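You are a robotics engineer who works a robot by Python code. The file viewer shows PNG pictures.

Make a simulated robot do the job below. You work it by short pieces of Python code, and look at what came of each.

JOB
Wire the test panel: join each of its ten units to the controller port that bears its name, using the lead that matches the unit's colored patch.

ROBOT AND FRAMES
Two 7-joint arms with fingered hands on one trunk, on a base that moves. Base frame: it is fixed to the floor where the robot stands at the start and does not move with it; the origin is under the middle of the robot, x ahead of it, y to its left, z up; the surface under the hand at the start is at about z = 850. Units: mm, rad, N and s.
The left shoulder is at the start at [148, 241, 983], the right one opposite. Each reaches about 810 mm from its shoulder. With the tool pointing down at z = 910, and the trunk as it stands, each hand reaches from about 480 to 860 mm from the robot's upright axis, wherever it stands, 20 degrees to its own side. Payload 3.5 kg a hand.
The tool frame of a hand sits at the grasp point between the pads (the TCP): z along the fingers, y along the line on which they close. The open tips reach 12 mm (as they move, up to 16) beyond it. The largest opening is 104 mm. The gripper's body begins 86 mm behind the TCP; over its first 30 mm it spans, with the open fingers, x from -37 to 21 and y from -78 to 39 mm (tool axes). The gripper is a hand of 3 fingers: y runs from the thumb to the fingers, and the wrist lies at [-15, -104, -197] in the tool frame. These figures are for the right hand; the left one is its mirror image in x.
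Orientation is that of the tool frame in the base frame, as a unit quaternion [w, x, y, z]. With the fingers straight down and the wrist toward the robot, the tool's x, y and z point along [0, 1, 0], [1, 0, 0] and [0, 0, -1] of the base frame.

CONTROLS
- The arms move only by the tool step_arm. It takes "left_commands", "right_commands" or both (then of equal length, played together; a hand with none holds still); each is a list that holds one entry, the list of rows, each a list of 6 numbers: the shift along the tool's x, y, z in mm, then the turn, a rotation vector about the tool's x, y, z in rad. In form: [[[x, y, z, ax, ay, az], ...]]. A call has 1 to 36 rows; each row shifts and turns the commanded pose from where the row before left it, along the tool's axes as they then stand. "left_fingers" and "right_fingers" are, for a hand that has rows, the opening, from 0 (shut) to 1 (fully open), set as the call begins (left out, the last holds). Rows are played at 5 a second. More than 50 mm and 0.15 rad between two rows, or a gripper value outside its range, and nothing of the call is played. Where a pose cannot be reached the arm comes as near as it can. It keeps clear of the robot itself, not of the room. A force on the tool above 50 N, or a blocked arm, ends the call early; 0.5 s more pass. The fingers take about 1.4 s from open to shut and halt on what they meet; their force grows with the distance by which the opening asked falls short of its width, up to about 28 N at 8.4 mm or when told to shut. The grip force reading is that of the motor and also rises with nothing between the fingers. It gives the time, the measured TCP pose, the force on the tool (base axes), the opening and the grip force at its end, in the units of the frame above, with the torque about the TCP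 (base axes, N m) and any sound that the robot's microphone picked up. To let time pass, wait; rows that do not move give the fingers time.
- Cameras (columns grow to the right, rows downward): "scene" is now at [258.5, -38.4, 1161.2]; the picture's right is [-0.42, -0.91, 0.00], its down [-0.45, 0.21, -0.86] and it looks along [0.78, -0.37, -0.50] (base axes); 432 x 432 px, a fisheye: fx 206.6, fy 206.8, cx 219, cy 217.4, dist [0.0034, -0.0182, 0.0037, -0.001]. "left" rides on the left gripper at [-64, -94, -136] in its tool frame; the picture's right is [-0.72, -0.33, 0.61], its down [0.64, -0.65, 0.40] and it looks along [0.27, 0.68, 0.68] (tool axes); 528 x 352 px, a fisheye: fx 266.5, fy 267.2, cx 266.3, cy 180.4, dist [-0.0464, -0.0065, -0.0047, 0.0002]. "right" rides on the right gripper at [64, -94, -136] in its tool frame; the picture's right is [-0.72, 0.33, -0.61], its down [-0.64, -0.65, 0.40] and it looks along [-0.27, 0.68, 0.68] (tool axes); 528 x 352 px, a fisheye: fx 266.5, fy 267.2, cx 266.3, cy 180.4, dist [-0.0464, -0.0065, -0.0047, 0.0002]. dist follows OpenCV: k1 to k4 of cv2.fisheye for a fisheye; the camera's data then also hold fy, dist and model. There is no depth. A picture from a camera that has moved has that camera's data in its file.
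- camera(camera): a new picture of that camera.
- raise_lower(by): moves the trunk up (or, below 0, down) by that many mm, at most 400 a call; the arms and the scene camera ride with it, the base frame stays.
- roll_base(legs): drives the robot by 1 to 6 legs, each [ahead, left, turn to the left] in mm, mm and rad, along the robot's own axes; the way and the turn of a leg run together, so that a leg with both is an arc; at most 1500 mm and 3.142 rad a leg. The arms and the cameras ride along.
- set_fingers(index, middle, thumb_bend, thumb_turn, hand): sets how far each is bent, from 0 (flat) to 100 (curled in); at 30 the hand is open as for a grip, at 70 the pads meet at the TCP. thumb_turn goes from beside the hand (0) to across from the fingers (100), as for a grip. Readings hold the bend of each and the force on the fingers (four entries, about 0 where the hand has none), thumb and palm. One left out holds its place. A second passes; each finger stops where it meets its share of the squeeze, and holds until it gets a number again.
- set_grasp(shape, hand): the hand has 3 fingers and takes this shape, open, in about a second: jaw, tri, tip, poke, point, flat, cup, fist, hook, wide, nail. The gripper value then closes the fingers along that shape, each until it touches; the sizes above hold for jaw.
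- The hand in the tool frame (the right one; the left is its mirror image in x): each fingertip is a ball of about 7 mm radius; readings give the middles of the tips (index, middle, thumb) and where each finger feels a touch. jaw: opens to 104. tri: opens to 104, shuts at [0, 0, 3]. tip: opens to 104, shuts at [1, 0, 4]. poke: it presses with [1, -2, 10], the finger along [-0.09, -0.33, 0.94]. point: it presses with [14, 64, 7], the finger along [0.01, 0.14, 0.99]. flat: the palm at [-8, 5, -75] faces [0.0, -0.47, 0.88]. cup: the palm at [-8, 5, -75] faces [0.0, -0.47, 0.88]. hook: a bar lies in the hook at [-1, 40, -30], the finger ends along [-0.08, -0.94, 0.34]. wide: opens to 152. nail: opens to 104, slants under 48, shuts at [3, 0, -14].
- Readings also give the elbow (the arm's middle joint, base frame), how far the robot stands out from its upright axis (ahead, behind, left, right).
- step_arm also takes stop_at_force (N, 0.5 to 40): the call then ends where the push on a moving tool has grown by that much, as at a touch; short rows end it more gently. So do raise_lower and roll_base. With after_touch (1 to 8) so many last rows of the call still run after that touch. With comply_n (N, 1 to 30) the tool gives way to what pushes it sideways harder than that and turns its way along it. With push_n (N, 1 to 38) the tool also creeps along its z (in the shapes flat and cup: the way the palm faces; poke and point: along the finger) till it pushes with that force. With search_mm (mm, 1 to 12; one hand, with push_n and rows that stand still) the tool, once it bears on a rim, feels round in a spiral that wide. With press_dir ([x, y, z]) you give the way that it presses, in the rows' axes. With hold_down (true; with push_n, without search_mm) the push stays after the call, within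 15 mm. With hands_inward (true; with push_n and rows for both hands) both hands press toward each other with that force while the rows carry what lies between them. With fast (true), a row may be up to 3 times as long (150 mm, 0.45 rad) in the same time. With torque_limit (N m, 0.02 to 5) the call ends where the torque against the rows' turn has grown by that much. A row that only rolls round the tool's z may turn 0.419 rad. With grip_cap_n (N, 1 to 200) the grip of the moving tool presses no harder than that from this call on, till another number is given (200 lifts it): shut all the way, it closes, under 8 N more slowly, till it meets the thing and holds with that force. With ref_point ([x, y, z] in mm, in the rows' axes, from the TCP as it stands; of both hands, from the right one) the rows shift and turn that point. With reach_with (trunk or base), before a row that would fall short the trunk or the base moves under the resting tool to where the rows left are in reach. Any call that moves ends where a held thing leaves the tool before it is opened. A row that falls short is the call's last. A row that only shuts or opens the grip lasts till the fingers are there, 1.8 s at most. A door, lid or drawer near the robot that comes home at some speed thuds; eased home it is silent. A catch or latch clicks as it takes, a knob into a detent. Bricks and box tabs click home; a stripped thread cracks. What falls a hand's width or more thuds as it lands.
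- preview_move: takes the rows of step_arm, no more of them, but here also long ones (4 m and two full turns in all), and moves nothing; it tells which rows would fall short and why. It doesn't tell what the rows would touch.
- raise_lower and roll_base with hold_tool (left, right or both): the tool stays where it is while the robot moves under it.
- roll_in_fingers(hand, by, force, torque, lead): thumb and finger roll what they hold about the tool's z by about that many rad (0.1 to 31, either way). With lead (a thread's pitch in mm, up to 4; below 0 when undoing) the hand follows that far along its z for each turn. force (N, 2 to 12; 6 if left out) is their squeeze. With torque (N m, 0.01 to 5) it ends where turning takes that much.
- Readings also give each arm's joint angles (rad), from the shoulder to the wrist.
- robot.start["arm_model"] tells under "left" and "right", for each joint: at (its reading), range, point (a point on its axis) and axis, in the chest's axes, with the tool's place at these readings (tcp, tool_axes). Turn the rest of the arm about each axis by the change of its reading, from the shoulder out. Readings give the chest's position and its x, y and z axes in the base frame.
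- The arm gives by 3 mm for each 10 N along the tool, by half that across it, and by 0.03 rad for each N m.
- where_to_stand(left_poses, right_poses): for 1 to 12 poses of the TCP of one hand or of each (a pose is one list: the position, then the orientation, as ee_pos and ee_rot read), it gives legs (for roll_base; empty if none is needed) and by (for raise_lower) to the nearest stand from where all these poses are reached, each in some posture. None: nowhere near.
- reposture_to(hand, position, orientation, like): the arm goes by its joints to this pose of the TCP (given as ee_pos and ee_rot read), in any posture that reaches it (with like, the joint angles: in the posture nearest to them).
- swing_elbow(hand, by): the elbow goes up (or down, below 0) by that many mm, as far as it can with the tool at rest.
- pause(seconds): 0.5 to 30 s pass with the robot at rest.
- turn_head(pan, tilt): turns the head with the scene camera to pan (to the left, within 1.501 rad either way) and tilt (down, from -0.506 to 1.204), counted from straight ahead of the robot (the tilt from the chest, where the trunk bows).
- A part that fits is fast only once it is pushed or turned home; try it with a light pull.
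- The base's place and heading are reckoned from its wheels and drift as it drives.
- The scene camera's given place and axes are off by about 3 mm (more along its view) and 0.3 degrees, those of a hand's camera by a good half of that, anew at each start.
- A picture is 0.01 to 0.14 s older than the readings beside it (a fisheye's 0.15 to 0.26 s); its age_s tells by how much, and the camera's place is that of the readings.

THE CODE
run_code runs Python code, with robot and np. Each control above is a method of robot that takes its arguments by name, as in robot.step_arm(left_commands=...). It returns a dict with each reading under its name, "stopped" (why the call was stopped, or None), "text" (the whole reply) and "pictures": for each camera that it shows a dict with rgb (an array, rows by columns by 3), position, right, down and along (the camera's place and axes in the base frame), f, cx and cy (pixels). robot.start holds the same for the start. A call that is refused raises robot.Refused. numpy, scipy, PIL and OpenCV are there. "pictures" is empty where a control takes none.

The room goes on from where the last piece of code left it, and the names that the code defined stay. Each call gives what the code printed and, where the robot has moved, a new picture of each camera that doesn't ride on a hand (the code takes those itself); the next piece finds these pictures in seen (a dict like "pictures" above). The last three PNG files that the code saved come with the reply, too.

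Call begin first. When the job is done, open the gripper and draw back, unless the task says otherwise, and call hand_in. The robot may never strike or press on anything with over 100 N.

Request:
begin()

```text
The code runs in /workdir/runs/start0.
time_s: 0.0
left_ee_pos: [466.2, 80.4, 1142.3]
left_ee_rot: [0.001, 0.707, 0.707, 0.0]
left_wrist_force: [0.6, 0.4, -0.1]
left_torque: [-0.01, -0.02, -0.01]
left_opening: 103.8
left_grip_force: 0.1
left_shape: jaw
left_bend: [30.0, 30.0, 30.0, 97.0]
left_finger forces: [0.0, 0.0, 0.0, 0.0, 0.0, 0.0]
left_fingertips: [[-6.2, 58.2, 3.1], [11.1, 59.9, 4.0], [0.7, -58.5, 1.9]]
left_joint angles: [2.663, 0.382, -1.154, 1.632, 1.681, -2.011, 1.292]
left_elbow: [353.6, 328.8, 1182.2]
right_ee_pos: [435.3, -215.5, 1178.7]
right_ee_rot: [0.0, 0.707, 0.708, 0.0]
right_wrist_force: [-0.3, -0.1, 0.4]
right_torque: [-0.01, 0.01, 0.04]
right_opening: 103.8
right_grip_force: 0.1
right_shape: jaw
right_bend: [30.0, 30.0, 30.0, 97.0]
right_finger forces: [0.1, 0.0, 0.1, 0.0, 0.0, 0.0]
right_fingertips: [[6.4, 58.1, 2.2], [-11.2, 58.8, 3.3], [0.8, -58.6, 1.5]]
right_joint angles: [2.885, 0.752, -1.304, 1.665, 1.859, -2.011, 1.009]
right_elbow: [282.1, -427.4, 1183.3]
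trunk travel left (down, up): [-85.0, 670.0]
robot x, y, heading: [1.3, 0.6, -0.004]
stands out: [542.0, 240.0, 399.0, 498.0]
chest position: [129.3, 1.0, 990.5]
chest axes: [[0.9331, 0.0, -0.3597], [0.0, 1.0, 0.0], [0.3597, 0.0, 0.9331]]
head pan, tilt: [-0.438, 0.525]
at 0 s; pictures: scene
```

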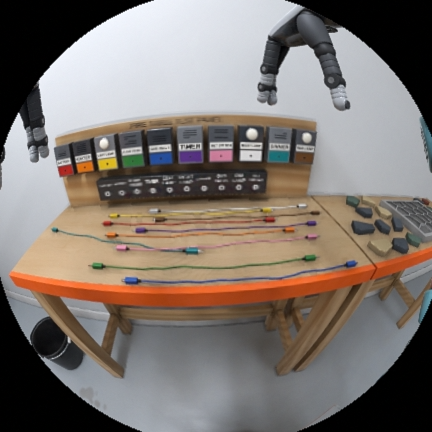

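```python
import os, json
from PIL import Image
print(robot.start.keys())
print(robot.start['arm_model'])
p=robot.start['pictures']['scene']
print({k:v for k,v in p.items() if k!='rgb'})
Image.fromarray(p['rgb']).resize((1296,1296),Image.LANCZOS).save('s.png')
for c in ['left','right']:
    r=robot.camera(camera=c)
    q=r['pictures'][c]
    print({k:v for k,v in q.items() if k!='rgb'})
    Image.fromarray(q['rgb']).resize((1056,704),Image.LANCZOS).save(c+'.png')
```

```text
dict_keys(['stopped', 'text', 'time_s', 'left_ee_pos', 'left_ee_rot', 'left_wrist_force', 'left_torque', 'left_opening', 'left_grip_force', 'left_shape', 'left_bend', 'left_finger forces', 'left_fingertips', 'left_joint angles', 'left_elbow', 'right_ee_pos', 'right_ee_rot', 'right_wrist_force', 'right_torque', 'right_opening', 'right_grip_force', 'right_shape', 'right_bend', 'right_finger forces', 'right_fingertips', 'right_joint angles', 'right_elbow', 'trunk travel left (down, up)', 'robot x, y, heading', 'stands out', 'chest position', 'chest axes', 'head pan, tilt', 'pictures', 'arm_model'])
{'left': {'at': [2.66372, 0.38135, -1.15401, 1.63241, 1.68128, -2.0101, 1.29119], 'range': [[-1.15192, 2.96706], [-0.40143, 2.56563], [-2.56563, 2.56563], [0.03491, 2.51327], [-2.86234, 2.86234], [-2.00713, 2.00713], [-3.00197, 3.00197]], 'point': [[20.0, 173.5, 0.0], [20.0, 240.5, 0.0], [58.6, 274.2, 74.6], [142.9, 328.4, 262.6], [134.4, 260.1, 326.0], [91.1, 95.4, 408.7], [137.8, 95.4, 379.6]], 'axis': [[0.0, -1.0, 0.0], [-0.888, 0.0, 0.4599], [-0.4269, -0.3722, -0.8242], [0.8813, -0.3757, -0.2867], [0.2288, 0.87, -0.4368], [-0.5082, -0.2759, -0.8159], [-0.8488, -0.0001, 0.5287]], 'slides': [False, False, False, False, False, False, False], 'tcp': [259.5, 80.3, 262.2], 'tool_axes': [[-0.0001, 1.0, 0.0001],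 [0.9331, 0.0001, 0.3597], [0.3597, 0.0001, -0.9331]]}, 'right': {'at': [2.88468, 0.75294, -1.30306, 1.66592, 1.85895, -2.00992, 1.0081], 'range': [[-1.15192, 2.96706], [-0.40143, 2.56563], [-2.56563, 2.56563], [0.03491, 2.51327], [-2.86234, 2.86234], [-2.00713, 2.00713], [-3.00197, 3.00197]], 'point': [[20.0, -173.5, 0.0], [20.0, -240.5, 0.0], [36.8, -302.4, 63.9], [73.4, -426.5, 233.1], [69.1, -376.0, 311.8], [49.1, -231.0, 431.9], [95.8, -231.1, 402.9]], 'axis': [[0.0, -1.0, 0.0], [0.9672, 0.0, -0.2541], [0.1854, -0.6837, 0.7058], [-0.9787, -0.1931, 0.0701], [-0.1055, 0.7655, 0.6348], [0.4471, -0.5336, 0.7178], [0.8488, 0.0, -0.5287]], 'slides': [False, False, False, False, False, False, False], 'tcp': [217.5, -216.0, 285.5], 'tool_axes': [[0.0001, 1.0, 0.0001], [0.9331, -0.0001, 0.3597], [0.3597, 0.0, -0.9331]]}}
{'position': array([ 258.5,  -38.4, 1161.2]), 'right': array([-0.4249, -0.9053,  0.    ]), 'down': array([-0.4546,  0.2133, -0.8648]), 'along': array([ 0.7828, -0.3674, -0.5022]), 'f': 206.6, 'cx': 219.0, 'cy': 217.4, 'fy': 206.8, 'dist': array([ 0.0034, -0.0182,  0.0037, -0.001 ]), 'model': 'fisheye', 'age_s': 0.192}
{'position': array([ 372.1,   17.5, 1275.7]), 'right': array([-0.327 , -0.7192, -0.6131]), 'down': array([-0.6532,  0.6409, -0.4034]), 'along': array([ 0.683 ,  0.2685, -0.6793]), 'f': 266.5, 'cx': 266.3, 'cy': 180.4, 'fy': 267.2, 'dist': array([-0.0464, -0.0065, -0.0047,  0.0002]), 'model': 'fisheye', 'age_s': 0.167}
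{'position': array([ 340.3, -153.5, 1315.4]), 'right': array([ 0.3254, -0.7193,  0.6138]), 'down': array([-0.6533, -0.6402, -0.4041]), 'along': array([ 0.6836, -0.2695, -0.6782]), 'f': 266.5, 'cx': 266.3, 'cy': 180.4, 'fy': 267.2, 'dist': array([-0.0464, -0.0065, -0.0047,  0.0002]), 'model': 'fisheye', 'age_s': 0.193}
at 0 s; pictures: s.png, left.png, right.png
```

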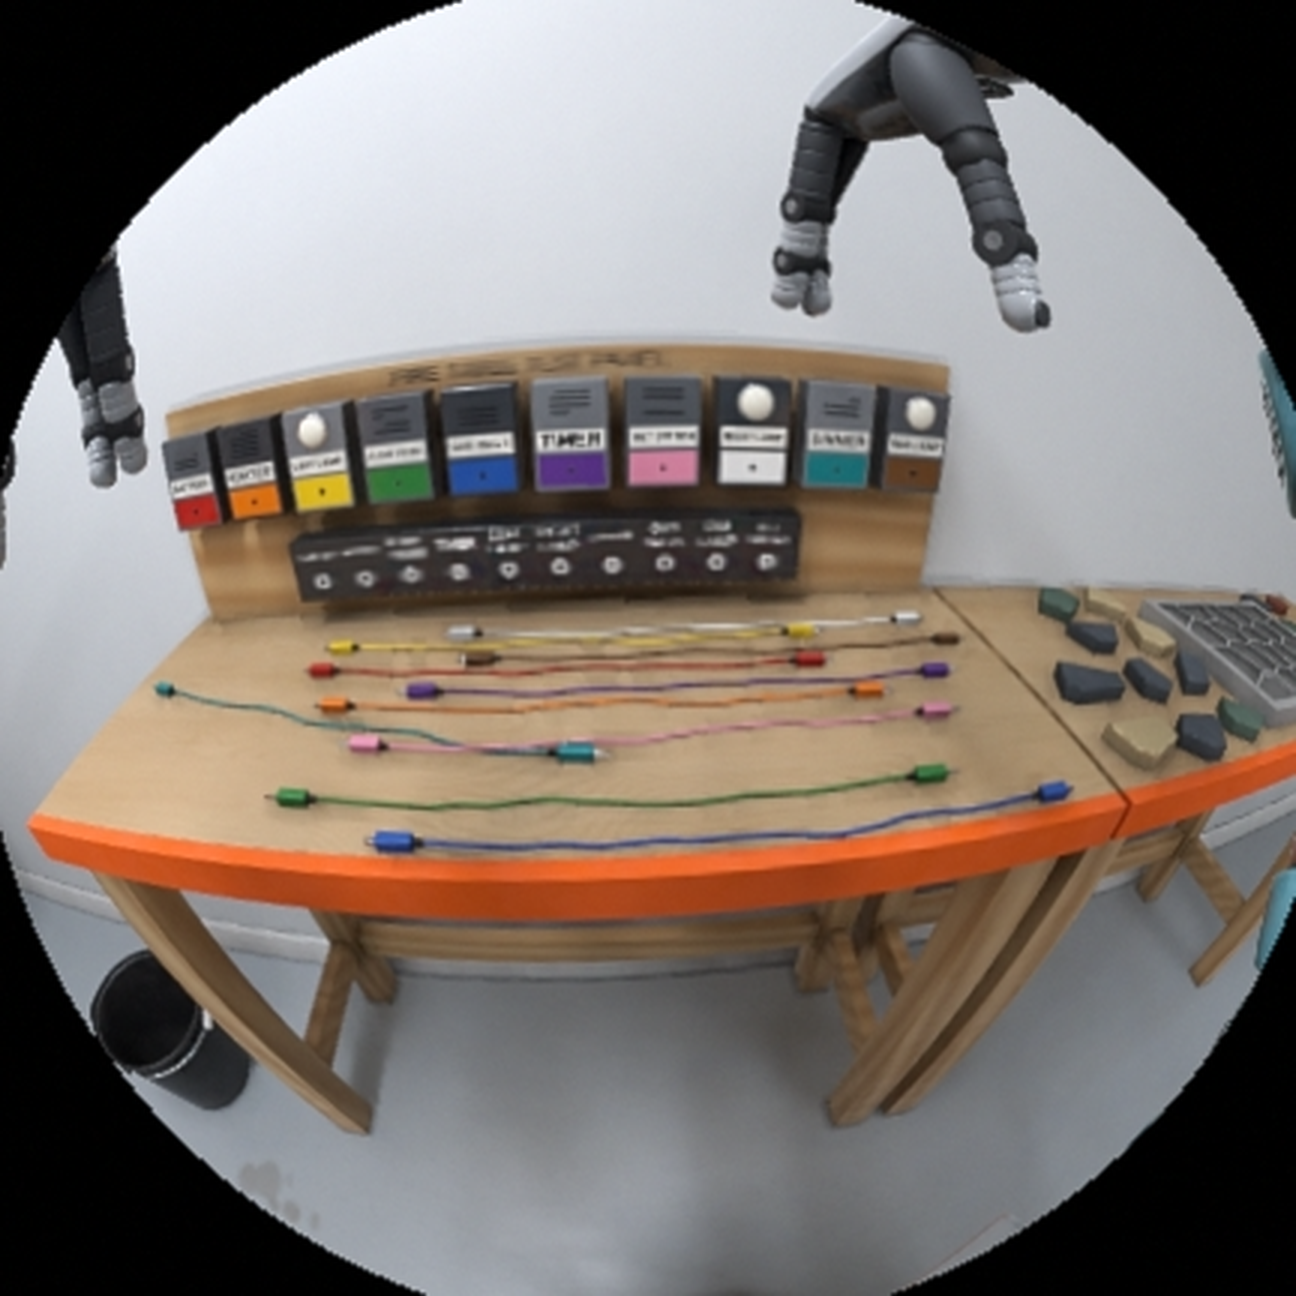

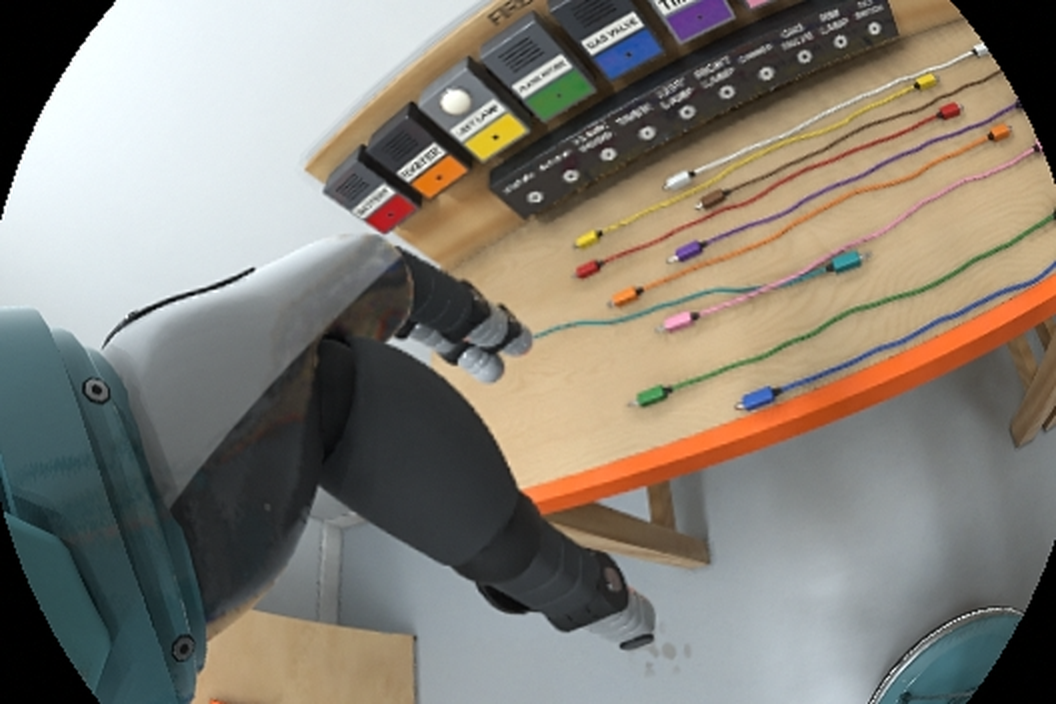

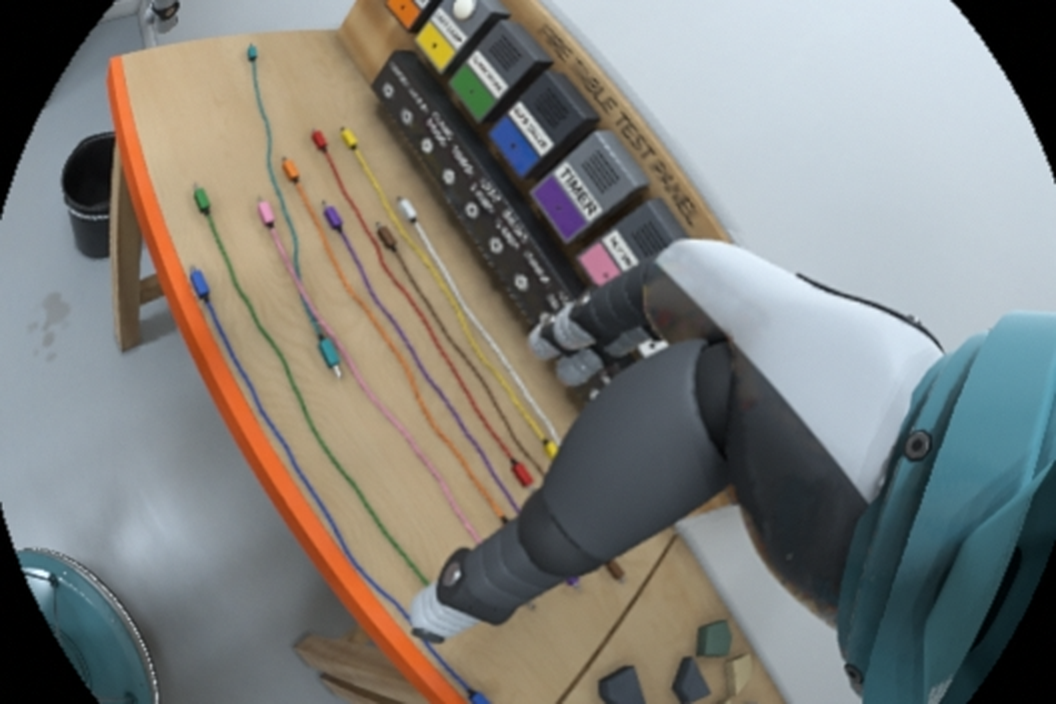

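```python
lib = r'''
import numpy as np, cv2, pickle, time
from PIL import Image, ImageDraw
from scipy.spatial.transform import Rotation as Rot
np.set_printoptions(precision=2, suppress=True, linewidth=160)
def U(v):
    v=np.array(v,float); return v/np.linalg.norm(v)
def camR(p):
    R=np.array([p['right'],p['down'],p['along']],float).T
    u,s,vt=np.linalg.svd(R); return u@vt
def ray(p,u,v):
    x=(u-p['cx'])/p['f']; y=(v-p['cy'])/p['fy']
    td=np.hypot(x,y); t=td; k=p['dist']
    for i in range(20):
        f=t*(1+k[0]*t**2+k[1]*t**4+k[2]*t**6+k[3]*t**8)-td
        d=1+3*k[0]*t**2+5*k[1]*t**4+7*k[2]*t**6+9*k[3]*t**8
        t-=f/d
    s=np.sin(t)/td if td>1e-9 else 1
    return camR(p)@np.array([x*s,y*s,np.cos(t)])
def proj(p,P):
    P=np.array(P,float)
    c=(P-p['position'])@camR(p)
    r=np.hypot(c[...,0],c[...,1]); t=np.arctan2(r,c[...,2]); k=p['dist']
    td=t*(1+k[0]*t**2+k[1]*t**4+k[2]*t**6+k[3]*t**8)
    s=td/np.maximum(r,1e-9)
    return np.stack([p['cx']+p['f']*c[...,0]*s,p['cy']+p['fy']*c[...,1]*s],-1)
def onplane(p,u,v,P0,n):
    d=ray(p,u,v); n=np.array(n,float)
    return p['position']+d*((np.array(P0)-p['position'])@n)/(d@n)
def onz(p,u,v,z): return onplane(p,u,v,[0,0,z],[0,0,1])
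def tri(obs):
    A=np.zeros((3,3)); b=np.zeros(3)
    for p,u,v in obs:
        d=ray(p,u,v); M=np.eye(3)-np.outer(d,d); A+=M; b+=M@p['position']
    X=np.linalg.solve(A,b)
    return X,[float(np.round(np.linalg.norm(proj(p,X)-[u,v]),2)) for p,u,v in obs]
def ortho(p,O,ex,ey,xr,yr,s):
    # picture of plane O+ex*a+ey*b, a in xr (left to right), b in yr (top to bottom), s px/mm
    na=int(abs(xr[1]-xr[0])*s); nb=int(abs(yr[1]-yr[0])*s)
    a=xr[0]+np.sign(xr[1]-xr[0])*np.arange(na)/s; b=yr[0]+np.sign(yr[1]-yr[0])*np.arange(nb)/s
    A,B=np.meshgrid(a,b)
    P=np.array(O,float)+A[...,None]*np.array(ex,float)+B[...,None]*np.array(ey,float)
    uv=proj(p,P).astype(np.float32)
    return cv2.remap(np.ascontiguousarray(p['rgb']),uv[...,0],uv[...,1],cv2.INTER_CUBIC)
def save(im,name,s=1):
    im=Image.fromarray(np.ascontiguousarray(im))
    if s!=1: im=im.resize((int(im.width*s),int(im.height*s)),Image.LANCZOS)
    im.save(name)
def q2R(q): return Rot.from_quat([q[1],q[2],q[3],q[0]]).as_matrix()
def R2q(R):
    q=Rot.from_matrix(R).as_quat(); return [float(q[3]),float(q[0]),float(q[1]),float(q[2])]
def cam(c):
    global last
    r=robot.camera(camera=c); return r['pictures'][c]
'''
open('lib.py','w').write(lib); exec(lib)
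S0=robot.start['pictures']['scene']; L0=cam('left'); R0=cam('right')
def T3(s,l,r):
    o=[]
    if s: o.append((S0,(s[0]+.5)/3-.5,(s[1]+.5)/3-.5))
    if l: o.append((L0,(l[0]+.5)/2-.5,(l[1]+.5)/2-.5))
    if r: o.append((R0,(r[0]+.5)/2-.5,(r[1]+.5)/2-.5))
    return tri(o)
print('port1',T3((323,581),(535,197),(388,91)))
print('port2',T3((366,578),(571,177),(407,117)))
print('port4',T3((459,571),(647,132),(449,177)))
print('port7',T3((612,565),(766,73),(521,283)))
print('port10',T3((767,561),(874,29),None))
print('yellow',T3((322,492),(495,137),(435,45)))
print('blue',T3((482,475),(628,55),(516,146)))
print('purple',T3((571,470),(699,17),(560,213)))
print('red',T3((196,512),(390,213),None))
print('greenplug',T3((292,797),(650,396),(202,199)))
print('blueplug',T3((393,841),(757,398),(200,284)))
print('yellowplug',T3((342,647),(587,239),(349,139)))
print('tealplug',T3((575,752),(846,262),(329,353)))
print('redplug',T3((810,659),(949,111),(522,474)))
for uv in [(32,818),(1120,795),(212,617),(920,585),(600,858)]:
    print(uv,onz(S0,uv[0]/3,uv[1]/3,850))
```

```text
port1 (array([952.31,  56.69, 913.9 ]), [0.33, 0.59, 0.91])
port2 (array([933.59,   5.22, 912.69]), [0.38, 0.56, 0.6])
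port4 (array([892.36, -98.82, 914.57]), [0.28, 0.49, 0.73])
port7 (array([ 832.78, -253.7 ,  913.41]), [0.29, 0.42, 0.47])
port10 (array([ 768.71, -405.62,  915.76]), [0.75, 0.81])
yellow (array([ 945.35,   36.73, 1017.74]), [0.23, 0.37, 0.59])
blue (array([ 883.01, -134.34, 1016.74]), [0.61, 0.86, 0.77])
purple (array([ 847.89, -220.43, 1015.99]), [1.07, 1.03, 2.21])
red (array([1023.45,  210.41, 1015.85]), [0.37, 0.52])
greenplug (array([655.48,  91.59, 853.48]), [0.39, 0.53, 0.69])
blueplug (array([580.81,  12.49, 853.11]), [0.5, 0.62, 0.74])
yellowplug (array([885.89,  44.76, 858.71]), [0.32, 0.67, 0.97])
tealplug (array([ 619.87, -136.5 ,  857.66]), [0.55, 0.89, 0.27])
redplug (array([ 652.02, -381.91,  861.64]), [0.96, 1.08, 0.47])
(32, 818) [711.99 409.07 850.  ]
(1120, 795) [ 358.66 -519.22  850.  ]
(212, 617) [1094.23  252.1   850.  ]
(920, 585) [ 756.03 -659.89  850.  ]
(600, 858) [ 517.48 -118.85  850.  ]
at 0 s; pictures: none, as the robot has not moved
```

```python
th=-0.372
EX=np.array([np.cos(th),np.sin(th),0]); EY=np.array([-np.sin(th),np.cos(th),0]); EZ=np.array([0,0,1.])
RW=np.array([EX,EY,EZ]).T
for n,P in dict(p1=[952.31,56.69,913.9],p4=[892.36,-98.82,914.57],p7=[832.78,-253.7,913.41],p10=[768.71,-405.62,915.76],yel=[945.35,36.73,1017.74],blue=[883.01,-134.34,1016.74],red=[1023.45,210.41,1015.85],c1=[711.99,409.07,850],c2=[358.66,-519.22,850],c3=[1094.23,252.1,850],c4=[756.03,-659.89,850]).items(): print(n,np.array(P)@RW)
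ims=[ortho(p,[0,0,855],EY,EX,(700,-400),(980,480),1.1) for p in (S0,L0,R0)]
save(np.vstack(ims),'a.png')
ims=[ortho(p,EX*866,EY,EZ,(700,-400),(1170,850),1.2) for p in (S0,L0,R0)]
save(np.vstack(ims),'b.png')
```

```text
p1 [866.57 398.96 913.9 ]
p4 [867.24 232.29 914.57]
p7 [868.03  66.35 913.41]
p10 [863.57 -98.47 915.76]
yel [ 867.34  377.83 1017.74]
blue [ 871.44  195.8  1016.74]
red [ 876.97  568.02 1015.85]
c1 [514.6  639.88 850.  ]
c2 [ 522.85 -353.34  850.  ]
c3 [927.75 632.59 850.  ]
c4 [ 944.18 -339.95  850.  ]
at 0 s; pictures: a.png, b.png
```

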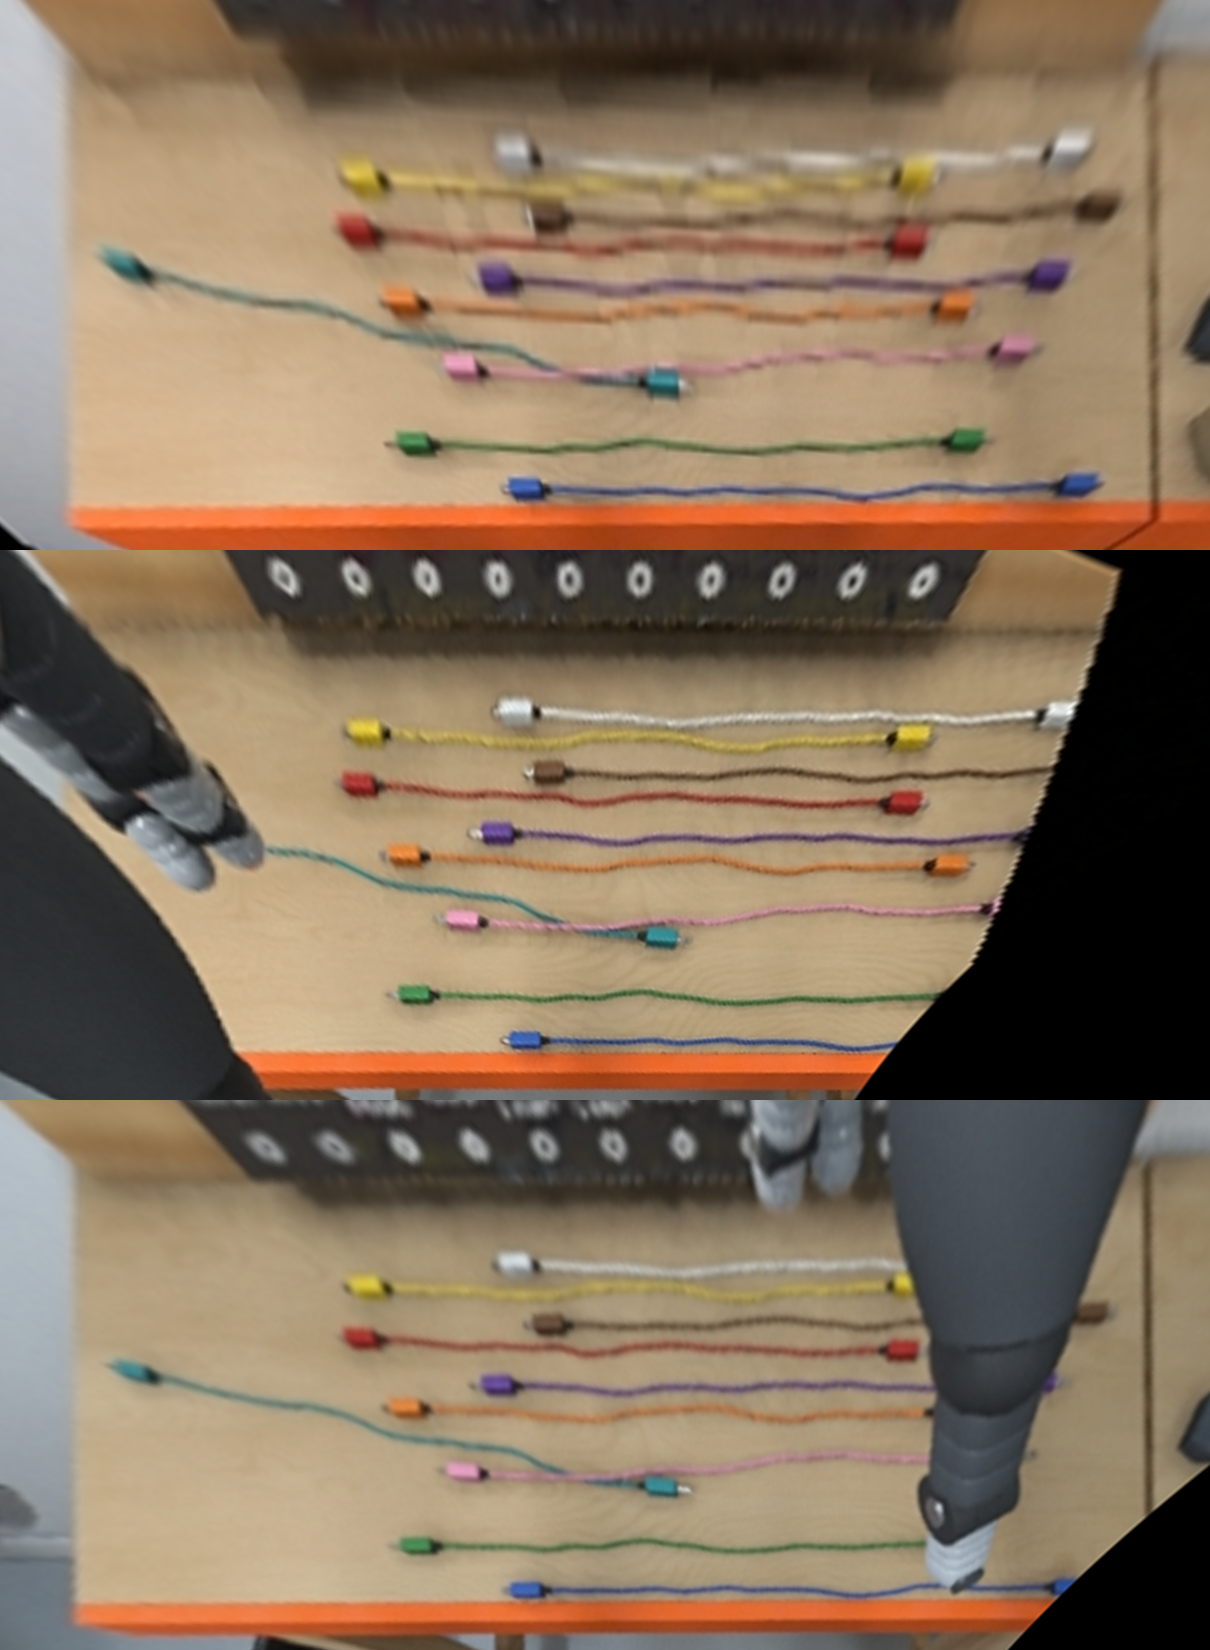

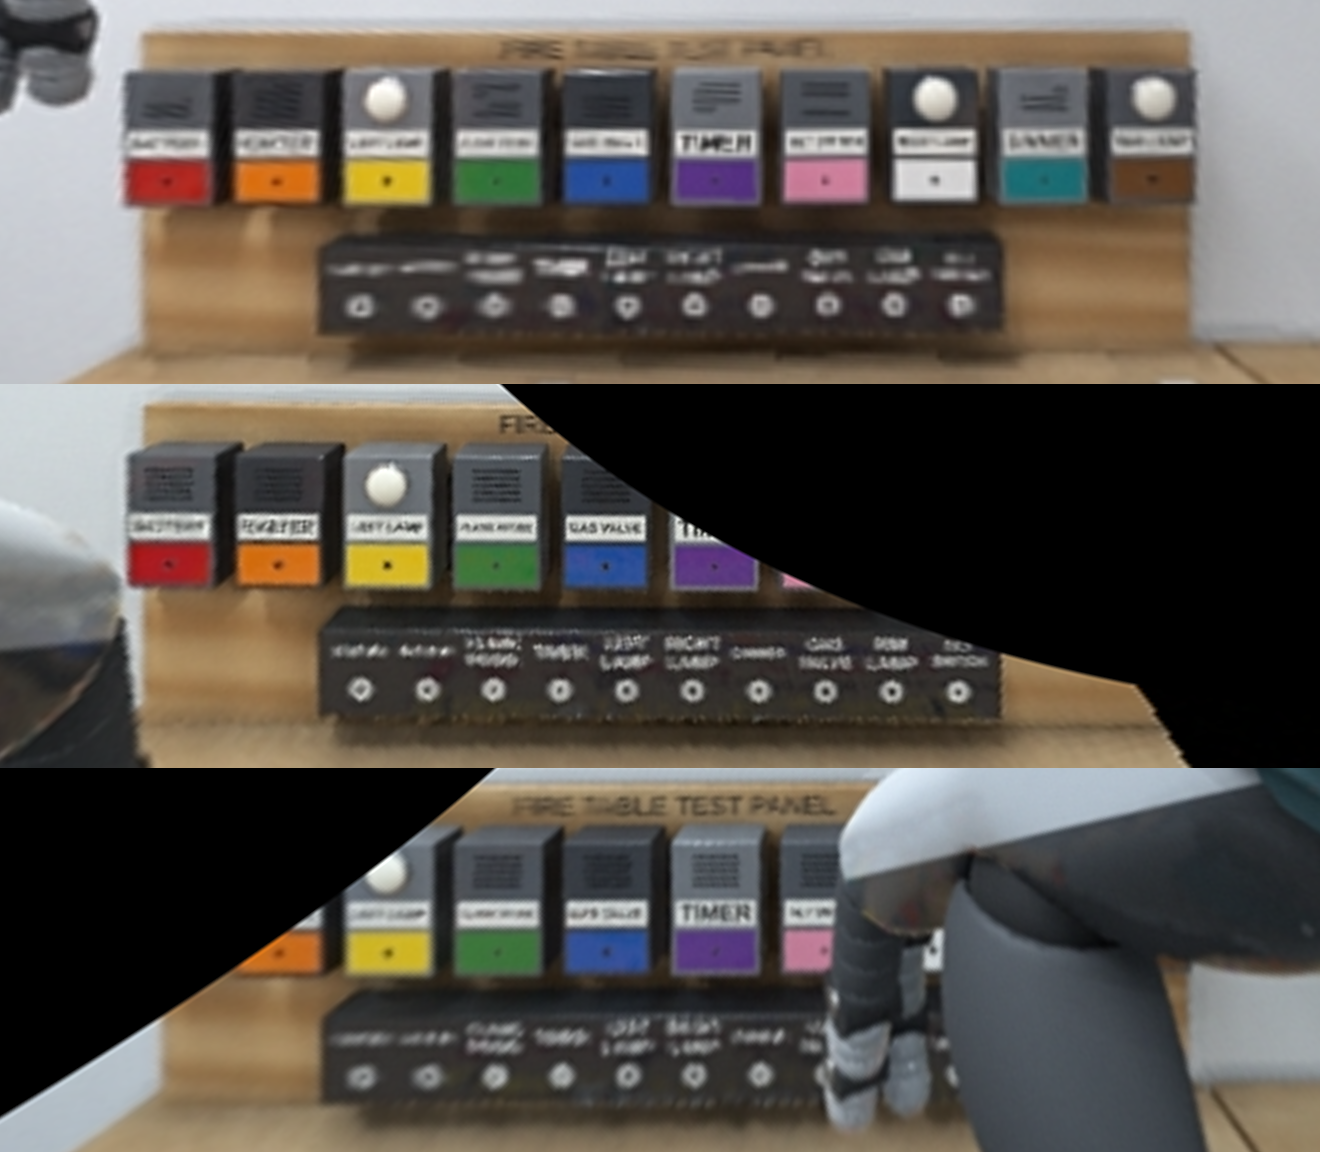

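```python
ims=[]
for pan,tilt in [(1.5,0.9),(0,1.1),(-1.5,0.9)]:
    r=robot.turn_head(pan=pan,tilt=tilt); robot.pause(seconds=0.5)
    ims.append(cam('scene')['rgb'])
save(np.hstack(ims),'a.png',1.4)
r=robot.turn_head(pan=0,tilt=0.55)
print(r['text'])
```

```text
time_s: 9.8
left_ee_pos: [466.2, 80.4, 1142.2]
left_ee_rot: [0.001, 0.707, 0.707, 0.0]
left_wrist_force: [-0.3, -0.3, -0.1]
left_torque: [-0.01, 0.0, -0.01]
left_opening: 103.8
left_grip_force: 0.0
left_shape: jaw
left_bend: [30.0, 30.0, 30.0, 97.0]
left_finger forces: [0.0, 0.0, 0.0, 0.0, 0.1, 0.1]
left_fingertips: [[-6.2, 58.2, 3.1], [11.1, 59.9, 4.0], [0.7, -58.5, 1.9]]
left_joint angles: [2.663, 0.382, -1.154, 1.632, 1.681, -2.011, 1.292]
left_elbow: [353.6, 328.8, 1182.2]
right_ee_pos: [435.3, -215.6, 1178.7]
right_ee_rot: [0.0, 0.707, 0.708, 0.0]
right_wrist_force: [-0.3, -0.1, 0.7]
right_torque: [-0.01, -0.01, 0.04]
right_opening: 103.8
right_grip_force: 0.0
right_shape: jaw
right_bend: [30.0, 30.0, 30.0, 97.0]
right_finger forces: [0.0, 0.1, 0.0, 0.1, 0.0, 0.1]
right_fingertips: [[6.4, 58.1, 2.2], [-11.2, 58.8, 3.3], [0.8, -58.6, 1.5]]
right_joint angles: [2.885, 0.752, -1.304, 1.665, 1.859, -2.011, 1.009]
right_elbow: [282.1, -427.4, 1183.3]
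trunk travel left (down, up): [-85.0, 670.0]
robot x, y, heading: [1.3, 0.6, -0.004]
stands out: [542.0, 240.0, 399.0, 498.0]
chest position: [129.3, 1.0, 990.5]
chest axes: [[0.9331, 0.0, -0.3597], [0.0, 1.0, 0.0], [0.3597, 0.0, 0.9331]]
head pan, tilt: [0.002, 0.55]
at 10 s; pictures: scene, a.png
```

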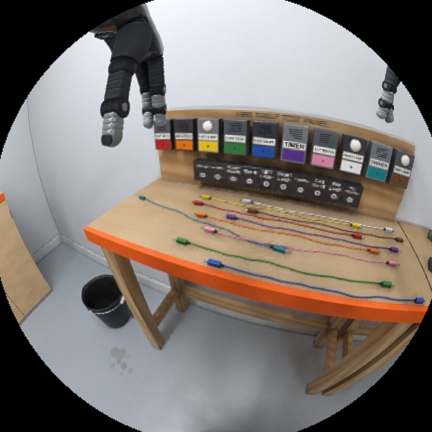

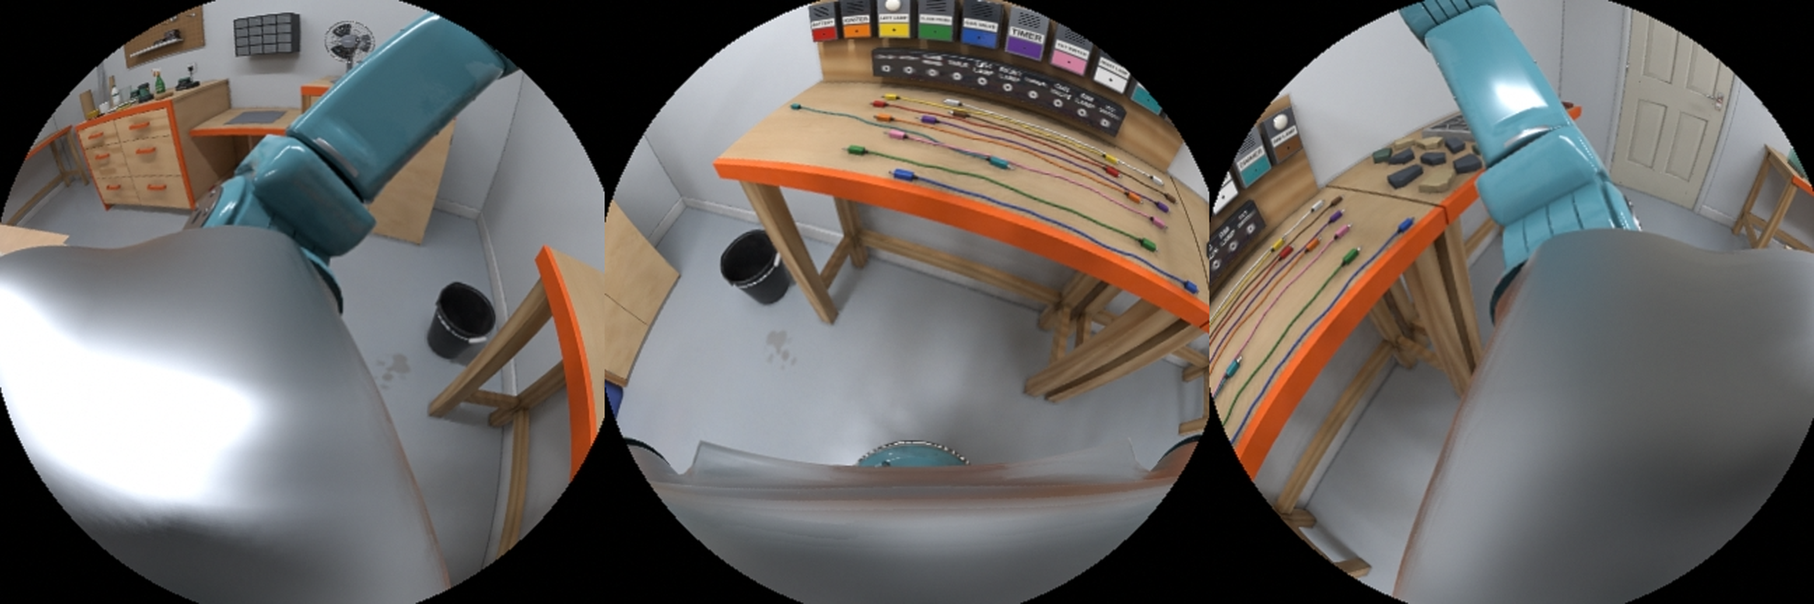

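```python
tgt=RW@np.array([60,150,0])
print(tgt)
r=robot.roll_base(legs=[[0,0,th+0.004],[60-1,150-1,0]])
print(r['stopped'],r['robot x, y, heading'])
for i in range(3):
    r=robot.raise_lower(by=90)
    print(r['stopped'],r['chest position'],r['chest axes'],r['trunk travel left (down, up)'],r['left_ee_pos'],r['right_ee_pos'])
for sh in ['tri','tip','nail','jaw']:
    r=robot.set_grasp(shape=sh,hand='right')
    print(sh,r['right_fingertips'],r['right_bend'])
    for f in (0.3,0.15,0.0):
        r=robot.step_arm(right_commands=[[[0]*6]*2],right_fingers=f)
        print('  ',f,r['right_opening'],r['right_fingertips'],r['right_bend'],r['right_grip_force'])
print(r['text'])
print(r['pictures'].keys())
```

```text
[110.42 117.93   0.  ]
None [106.7, 120.0, -0.364]
None [194.4, 86.7, 1075.8] [[0.9031, -0.3466, -0.2537], [0.3583, 0.9336, 0.0], [0.2368, -0.0909, 0.9673]] [-175.0, 580.0] [576.0, 27.9, 1229.5] [438.7, -238.5, 1267.8]
None [163.9, 97.3, 1169.6] [[0.9217, -0.3537, -0.1592], [0.3583, 0.9336, 0.0001], [0.1486, -0.0571, 0.9872]] [-265.0, 490.0] [575.0, 27.2, 1320.1] [438.3, -238.0, 1357.8]
None [139.9, 107.4, 1261.5] [[0.93, -0.357, -0.0879], [0.3584, 0.9336, 0.0001], [0.0821, -0.0316, 0.9961]] [-355.0, 400.0] [572.5, 26.9, 1408.8] [440.1, -238.3, 1447.6]
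tri [[8.5, 58.5, 3.0], [-9.4, 58.7, 4.4], [0.8, -58.6, 1.5]] [31.0, 30.0, 30.0, 97.0]
   0.3 31.7 [[9.5, 21.9, 3.7], [-9.4, 23.0, 4.2], [0.0, -23.0, 2.6]] [59.0, 58.0, 58.0, 100.0] 0.0
   0.15 15.4 [[8.9, 14.3, 3.5], [-9.3, 13.8, 3.1], [0.6, -12.6, 2.2]] [65.0, 66.0, 64.0, 100.0] 0.0
   0.0 0.0 [[8.4, 4.8, 4.3], [-7.6, 2.4, 1.8], [0.2, -0.6, 2.3]] [70.0, 71.0, 70.0, 100.0] 27.9
tip [[2.1, 54.9, 4.4], [-8.7, -4.6, -47.6], [-0.6, -52.8, 2.8]] [33.0, 93.0, 33.0, 99.0]
   0.3 30.7 [[-0.2, 23.2, 3.8], [-8.7, -4.6, -47.6], [-0.2, -23.6, 2.5]] [57.0, 93.0, 57.0, 100.0] 0.0
   0.15 12.7 [[0.2, 13.8, 4.4], [-8.7, -4.6, -47.6], [0.2, -14.8, 3.2]] [64.0, 93.0, 65.0, 100.0] 0.1
   0.0 0.0 [[3.6, 3.1, 4.6], [-9.0, -4.2, -49.7], [-3.3, -2.2, 1.9]] [71.0, 95.0, 70.0, 100.0] 28.3
nail [[1.2, 48.2, 4.9], [-8.9, -3.3, -48.0], [-0.5, -50.8, 3.3]] [35.0, 94.0, 34.0, 99.0]
   0.3 31.2 [[1.6, 23.3, -14.2], [-9.0, -3.5, -46.5], [1.6, -22.3, -14.9]] [70.0, 93.0, 50.0, 100.0] 0.0
   0.15 15.8 [[3.5, 14.1, -14.1], [-9.0, -3.5, -46.5], [2.7, -15.7, -14.5]] [73.0, 93.0, 50.0, 100.0] 0.1
   0.0 0.0 [[4.4, 4.6, -13.3], [-9.8, -4.3, -47.5], [2.1, -7.6, -15.0]] [76.0, 93.0, 51.0, 100.0] 27.8
jaw [[4.8, 54.0, 3.7], [-11.0, 50.5, 4.1], [0.5, -53.7, 2.1]] [33.0, 37.0, 33.0, 98.0]
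   0.3 29.5 [[5.1, 22.9, 3.0], [-11.1, 22.5, 4.4], [0.6, -22.9, 2.9]] [58.0, 58.0, 59.0, 100.0] 0.1
   0.15 16.2 [[5.9, 8.5, 2.3], [-11.3, 13.2, 3.4], [0.4, -9.7, 1.1]] [70.0, 66.0, 65.0, 100.0] 0.0
   0.0 0.0 [[5.6, 1.8, 3.6], [-9.5, 1.1, 2.3], [-1.3, -2.1, 0.5]] [71.0, 72.0, 72.0, 100.0] 28.4
time_s: 41.2
left_ee_pos: [572.7, 27.2, 1411.3]
left_ee_rot: [0.002, 0.825, 0.566, 0.003]
left_wrist_force: [0.1, -0.1, 0.3]
left_mean force: [0.06, -0.04, 0.05]
left_torque: [0.0, -0.02, -0.04]
left_opening: 103.8
left_grip_force: 0.1
left_shape: jaw
left_bend: [30.0, 30.0, 30.0, 97.0]
left_finger forces: [0.0, 0.1, 0.0, 0.0, 0.0, 0.0]
left_fingertips: [[-6.2, 58.2, 3.1], [11.1, 59.9, 4.0], [0.7, -58.5, 1.9]]
left_joint angles: [2.189, 0.265, -1.059, 1.354, 1.335, -2.009, 1.004]
left_elbow: [494.5, 287.3, 1422.6]
right_ee_pos: [437.0, -238.7, 1448.3]
right_ee_rot: [-0.001, 0.824, 0.567, 0.0]
right_wrist_force: [-0.8, -0.3, 0.1]
right_mean force: [-0.18, -0.04, 0.2]
right_torque: [-0.03, -0.01, 0.01]
right_opening: 0.0
right_grip_force: 28.4
right_shape: jaw
right_bend: [71.0, 72.0, 72.0, 100.0]
right_finger forces: [0.0, 0.0, 0.0, 0.0, 0.0, 0.0]
right_fingertips: [[5.6, 1.8, 3.6], [-9.5, 1.1, 2.3], [-1.3, -2.1, 0.5]]
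right_joint angles: [2.347, 0.616, -1.157, 1.421, 1.541, -2.012, 0.806]
right_elbow: [197.2, -335.4, 1436.5]
right joints allow a turn about the tool's z of: [1.396, -1.571]
trunk travel left (down, up): [-355.0, 400.0]
robot x, y, heading: [110.0, 118.7, -0.369]
stands out: [542.0, 240.0, 371.0, 469.0]
chest position: [139.6, 107.7, 1261.6]
chest axes: [[0.93, -0.357, -0.0875], [0.3584, 0.9336, 0.0], [0.0817, -0.0314, 0.9962]]
head pan, tilt: [0.002, 0.55]
dict_keys([])
at 41 s; pictures: scene
```

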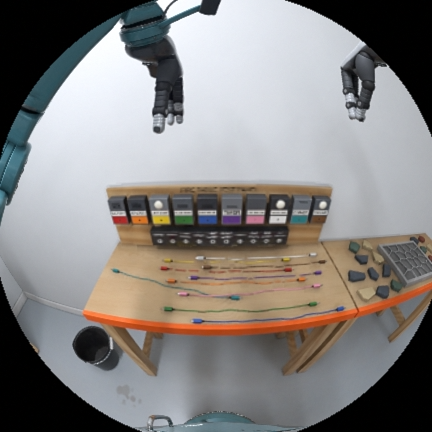

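```python
lib2=r'''
from scipy.optimize import least_squares
AM=robot.start['arm_model']
def fk(h,q,pts=False):
    m=AM[h]; R=np.eye(3); t=np.zeros(3); P=[]
    for i in range(7):
        a=np.array(m['axis'][i]); a=a/np.linalg.norm(a); p=np.array(m['point'][i])
        P.append(R@p+t)
        Ri=Rot.from_rotvec(a*(q[i]-m['at'][i])).as_matrix()
        t=t+R@(p-Ri@p); R=R@Ri
    pos=R@np.array(m['tcp'])+t; Rt=R@np.array(m['tool_axes']).T
    return (pos,Rt,np.array(P)) if pts else (pos,Rt)
def ik(h,pos,Rt,C,Rc,q0,w=0.0):
    # pos,Rt in any frame in which chest is C,Rc(columns)
    p=Rc.T@(np.array(pos)-C); Rr=Rc.T@Rt
    lo,hi=np.array(AM[h]['range']).T; mid=(lo+hi)/2; half=(hi-lo)/2
    def f(q):
        a,b=fk(h,q)
        return np.r_[(a-p),300*Rot.from_matrix(b@Rr.T).as_rotvec(),w*((q-mid)/half)**3,0.01*(q-q0)]
    s=least_squares(f,np.clip(q0,lo+1e-3,hi-1e-3),bounds=(lo,hi),max_nfev=60)
    e=f(s.x)
    return s.x,np.linalg.norm(e[:6]),np.min(np.minimum(s.x-lo,hi-s.x))
def Rtool(yaw,tilt,roll=0):
    # W frame. yaw 0: tool y along +X. tilt>0: tool z leans toward the tool's +x
    R0=np.array([[0,1,0],[1,0,0],[0,0,-1.]]).T
    return Rot.from_euler('z',yaw,degrees=True).as_matrix()@R0@Rot.from_euler('x',roll,degrees=True).as_matrix()@Rot.from_euler('y',tilt,degrees=True).as_matrix()
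'''
exec(lib2)
r=robot.pause(seconds=0.5)
C=np.array(r['chest position']); Rc=np.array(r['chest axes']).T
for h in ('left','right'):
    a,b=fk(h,r[h+'_joint angles']); print(Rc@a+C,r[h+'_ee_pos'])
Cw=RW.T@C; Rcw=RW.T@Rc; print(Cw,Rcw)
q0=np.array([1.0,0.6,-0.8,1.2,1.0,-1.0,0.3])
for dx in (0,100):
  CC=Cw+[dx,0,0]
  print('dx',dx)
  for name,yaw,tilt,pts in [('R1pick',0,25,[(540,220,860),(835,230,860),(765,372,860)]),('R1ins',-90,30,[(850,400,914),(850,150,914),(850,-100,914),(850,150,1018),(850,-260,1018)]),
   ('R2pick',0,-25,[(540,-280,860),(835,-272,860),(630,98,860)]),('R2ins',90,-25,[(850,400,914),(850,150,914),(850,-100,914),(850,400,1018),(850,-260,1018)])]:
    for P in pts:
        q,e,m=ik('right',P,Rtool(yaw,tilt),CC,Rcw,q0,w=1.0)
        print(name,P,q,round(e,1),round(m,2))
```

```text
[ 573.94   26.69 1411.62] [572.7, 27.2, 1411.3]
[ 439.09 -238.92 1448.75] [437.0, -238.7, 1448.3]
[  90.9   151.08 1261.6 ] [[ 1.   -0.01  0.09]
 [ 0.01  1.    0.  ]
 [-0.09  0.    1.  ]]
dx 0
R1pick (540, 220, 860) [ 0.76  0.21 -1.2   1.58  0.2  -1.06  1.43] 0.0 0.62
R1pick (835, 230, 860) [ 1.26 -0.24 -1.45  0.2   1.22 -0.38  0.69] 104.8 0.16
R1pick (765, 372, 860) [ 1.23 -0.4  -1.57  0.28  0.86 -0.43  1.22] 107.9 0.0
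R1ins (850, 400, 914) [ 1.35 -0.4  -1.57  0.5   0.54 -1.23  2.73] 256.4 0.0
R1ins (850, 150, 914) [ 1.27 -0.4  -0.62  0.2  -0.38 -1.18  2.43] 130.0 0.0
R1ins (850, -100, 914) [ 1.26 -0.11 -0.08  0.2  -0.78 -1.01  2.17] 66.5 0.16
R1ins (850, 150, 1018) [ 1.45 -0.4  -0.9   0.2  -0.01 -1.31  2.37] 112.2 0.0
R1ins (850, -260, 1018) [ 1.44  0.18 -0.63  0.2  -0.07 -1.01  1.92] 45.2 0.16
R2pick (540, -280, 860) [ 0.59  1.09 -0.95  1.8   0.28 -1.09  0.77] 0.0 0.72
R2pick (835, -272, 860) [ 1.26  0.27 -1.2   0.2   0.67 -0.51  0.15] 74.3 0.16
R2pick (630, 98, 860) [ 1.11 -0.01 -1.43  1.04  0.26 -1.45  1.02] 0.0 0.4
R2ins (850, 400, 914) [ 1.37 -0.4  -1.57  0.23  1.86 -0.44 -1.37] 185.0 0.0
R2ins (850, 150, 914) [ 1.37 -0.11 -1.39  0.2   1.98 -0.69 -1.76] 102.4 0.16
R2ins (850, -100, 914) [ 1.37  0.25 -1.3   0.2   2.09 -0.93 -2.08] 95.8 0.16
R2ins (850, 400, 1018) [ 1.52 -0.4  -1.57  0.25  1.88 -0.54 -1.27] 167.4 0.0
R2ins (850, -260, 1018) [ 1.55  0.48 -1.46  0.2   2.25 -1.13 -2.15] 115.7 0.16
dx 100
R1pick (540, 220, 860) [ 0.46  0.23 -1.14  1.91 -0.05 -1.25  1.4 ] 0.0 0.61
R1pick (835, 230, 860) [ 1.2  -0.28 -1.25  0.2   1.03 -0.44  0.68] 23.7 0.12
R1pick (765, 372, 860) [ 1.18 -0.4  -1.57  0.43  0.67 -0.55  1.4 ] 40.2 0.0
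R1ins (850, 400, 914) [ 1.31 -0.4  -1.57  0.66  0.54 -1.42  2.82] 206.2 0.0
R1ins (850, 150, 914) [ 1.32 -0.4  -1.57  0.27  0.54 -1.36  2.62] 59.7 0.0
R1ins (850, -100, 914) [ 1.05  0.03 -0.62  0.7  -0.28 -1.4   2.19] 0.0 0.43
R1ins (850, 150, 1018) [ 1.5  -0.4  -1.57  0.32  0.67 -1.52  2.53] 42.2 0.0
R1ins (850, -260, 1018) [ 1.03  0.2  -0.09  1.   -0.44 -1.43  1.65] 0.0 0.57
R2pick (540, -280, 860) [ 0.26  1.33 -0.86  2.13  0.12 -1.12  1.04] 0.0 0.39
R2pick (835, -272, 860) [ 1.09  0.43 -0.91  0.58  0.4  -0.75  0.2 ] 0.0 0.54
R2pick (630, 98, 860) [ 0.56 -0.03 -0.93  1.53 -0.4  -1.71  0.68] 0.0 0.3
R2ins (850, 400, 914) [ 1.34 -0.4  -1.57  0.34  1.7  -0.48 -1.17] 111.4 0.0
R2ins (850, 150, 914) [ 1.35 -0.13 -1.29  0.2   1.86 -0.8  -1.72] 19.8 0.16
R2ins (850, -100, 914) [ 1.34  0.28 -1.17  0.2   1.99 -1.09 -2.1 ] 15.6 0.16
R2ins (850, 400, 1018) [ 1.52 -0.4  -1.57  0.37  1.75 -0.61 -1.08] 94.5 0.0
R2ins (850, -260, 1018) [ 1.54  0.55 -1.41  0.2   2.21 -1.32 -2.18] 41.2 0.16
at 42 s; pictures: scene
```

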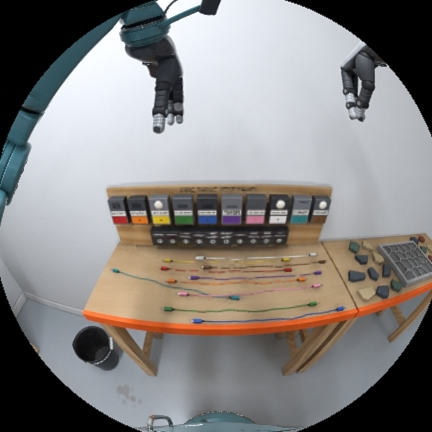

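```python
lib3=r'''
ST={}
OW=np.zeros(3)
def upd(r):
    ST.update({k:v for k,v in r.items() if k not in('pictures',)}); return r
def pose(h):
    return RW.T@(np.array(ST[h+'_ee_pos'])-OW), RW.T@q2R(ST[h+'_ee_rot'])
def force(h):
    return RW.T@np.array(ST[h+'_wrist_force'])
def toW(p):
    q=dict(p); q['position']=RW.T@(np.array(p['position'])-OW)
    for k in('right','down','along'): q[k]=RW.T@np.array(p[k])
    return q
PICS=[]
def shot(c,wait=0):
    if wait: upd(robot.pause(seconds=wait))
    r=robot.camera(camera=c); q=toW(r['pictures'][c]); q['cam']=c; q['raw']=r['pictures'][c]
    if c!='scene': q['tcp'],q['R']=pose(c); q['tips']=np.array(ST[c+'_fingertips'])
    q['id']=len(PICS); PICS.append(q); return q
def mkrows(p,R,way,ds=30,da=0.12):
    rows=[]
    for P,Q in way:
        P=np.array(P,float); Q=R if Q is None else Q
        rv=Rot.from_matrix(R.T@Q).as_rotvec()
        n=int(max(1,np.ceil(np.linalg.norm(P-p)/ds),np.ceil(np.linalg.norm(rv)/da)))
        dp=(P-p)/n; dR=Rot.from_rotvec(rv/n).as_matrix()
        for i in range(n):
            rows.append([float(x) for x in np.r_[R.T@dp,rv/n]]); R=R@dR
        p=P
    return rows
def play(h,rows,fingers=None,**kw):
    r=None
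    for i in range(0,len(rows),36):
        a={h+'_commands':[rows[i:i+36]]}
        if fingers is not None and i==0: a[h+'_fingers']=float(fingers)
        r=upd(robot.step_arm(**a,**kw))
        if r['stopped']: print('STOPPED:',r['stopped']); break
    return r
def path(h,way,ds=30,da=0.12,fingers=None,hold=0,**kw):
    p,R=pose(h)
    return play(h,mkrows(p,R,way,ds,da)+[[0.]*6]*hold,fingers,**kw)
def go(h,P,Q=None,**kw): return path(h,[(P,Q)],**kw)
def err(h,P,Q=None):
    p,R=pose(h); return np.array(P)-p, (np.degrees(Rot.from_matrix(Q@R.T).as_rotvec()) if Q is not None else None)
def prev(h,way):
    p,R=pose(h); rows=mkrows(p,R,way,100,0.3)
    return robot.preview_move(**{h+'_commands':[rows]})['text']
def stat(h):
    p,R=pose(h)
    print(h,'p',p,'z',R[:,2],'F',force(h),'open',ST[h+'_opening'],'grip',ST[h+'_grip_force'],'q',np.array(ST[h+'_joint angles']),'elb',RW.T@(np.array(ST[h+'_elbow'])-OW))
def basepose():
    x,y,a=ST['robot x, y, heading']; p=RW.T@(np.array([x,y,0])-OW); return p[0],p[1],a-th
def chest():
    return RW.T@(np.array(ST['chest position'])-OW), RW.T@np.array(ST['chest axes']).T
'''
exec(lib3)
upd(robot.step_arm(right_commands=[[[0]*6]*2],right_fingers=0.35))
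upd(robot.step_arm(left_commands=[[[0]*6]*2],left_fingers=0.35))
upd(robot.raise_lower(by=-80))
r=upd(robot.roll_base(legs=[[160,0,0]])); print(r['stopped'],basepose(),chest()[0],r['stands out'])
stat('left');stat('right')
print(prev('right',[([640,-150,1000],Rtool(0,-20))]))
print(prev('left',[([640,350,1000],Rtool(0,20))]))
```

```text
None (np.float64(222.1598428332585), np.float64(153.33852820573787), 0.0030000000000000027) [ 276.75  152.63 1181.2 ] [528.0, 240.0, 379.0, 477.0]
left p [ 689.5   234.56 1331.2 ] z [-0.  0. -1.] F [ 0.54 -0.    0.  ] open 35.9 grip 0.0 q [ 2.3   0.3  -1.1   1.42  1.43 -2.01  1.07] elb [ 535.37  461.24 1352.5 ]
right p [ 659.47  -62.9  1368.6 ] z [-0.  0. -1.] F [-0.15 -0.17  0.  ] open 34.2 grip 0.0 q [ 2.46  0.65 -1.2   1.49  1.62 -2.01  0.86] elb [ 479.47 -248.09 1357.7 ]
every row is in reach
right fingertips at the last pose, as now bent (base frame): [[567.0, -378.0, 994.0], [562.0, -394.0, 1000.0], [517.0, -365.0, 997.0]]
every row is in reach
left fingertips at the last pose, as now bent (base frame): [[745.0, 80.0, 995.0], [751.0, 94.0, 1000.0], [699.0, 103.0, 998.0]]
at 49 s; pictures: scene
```

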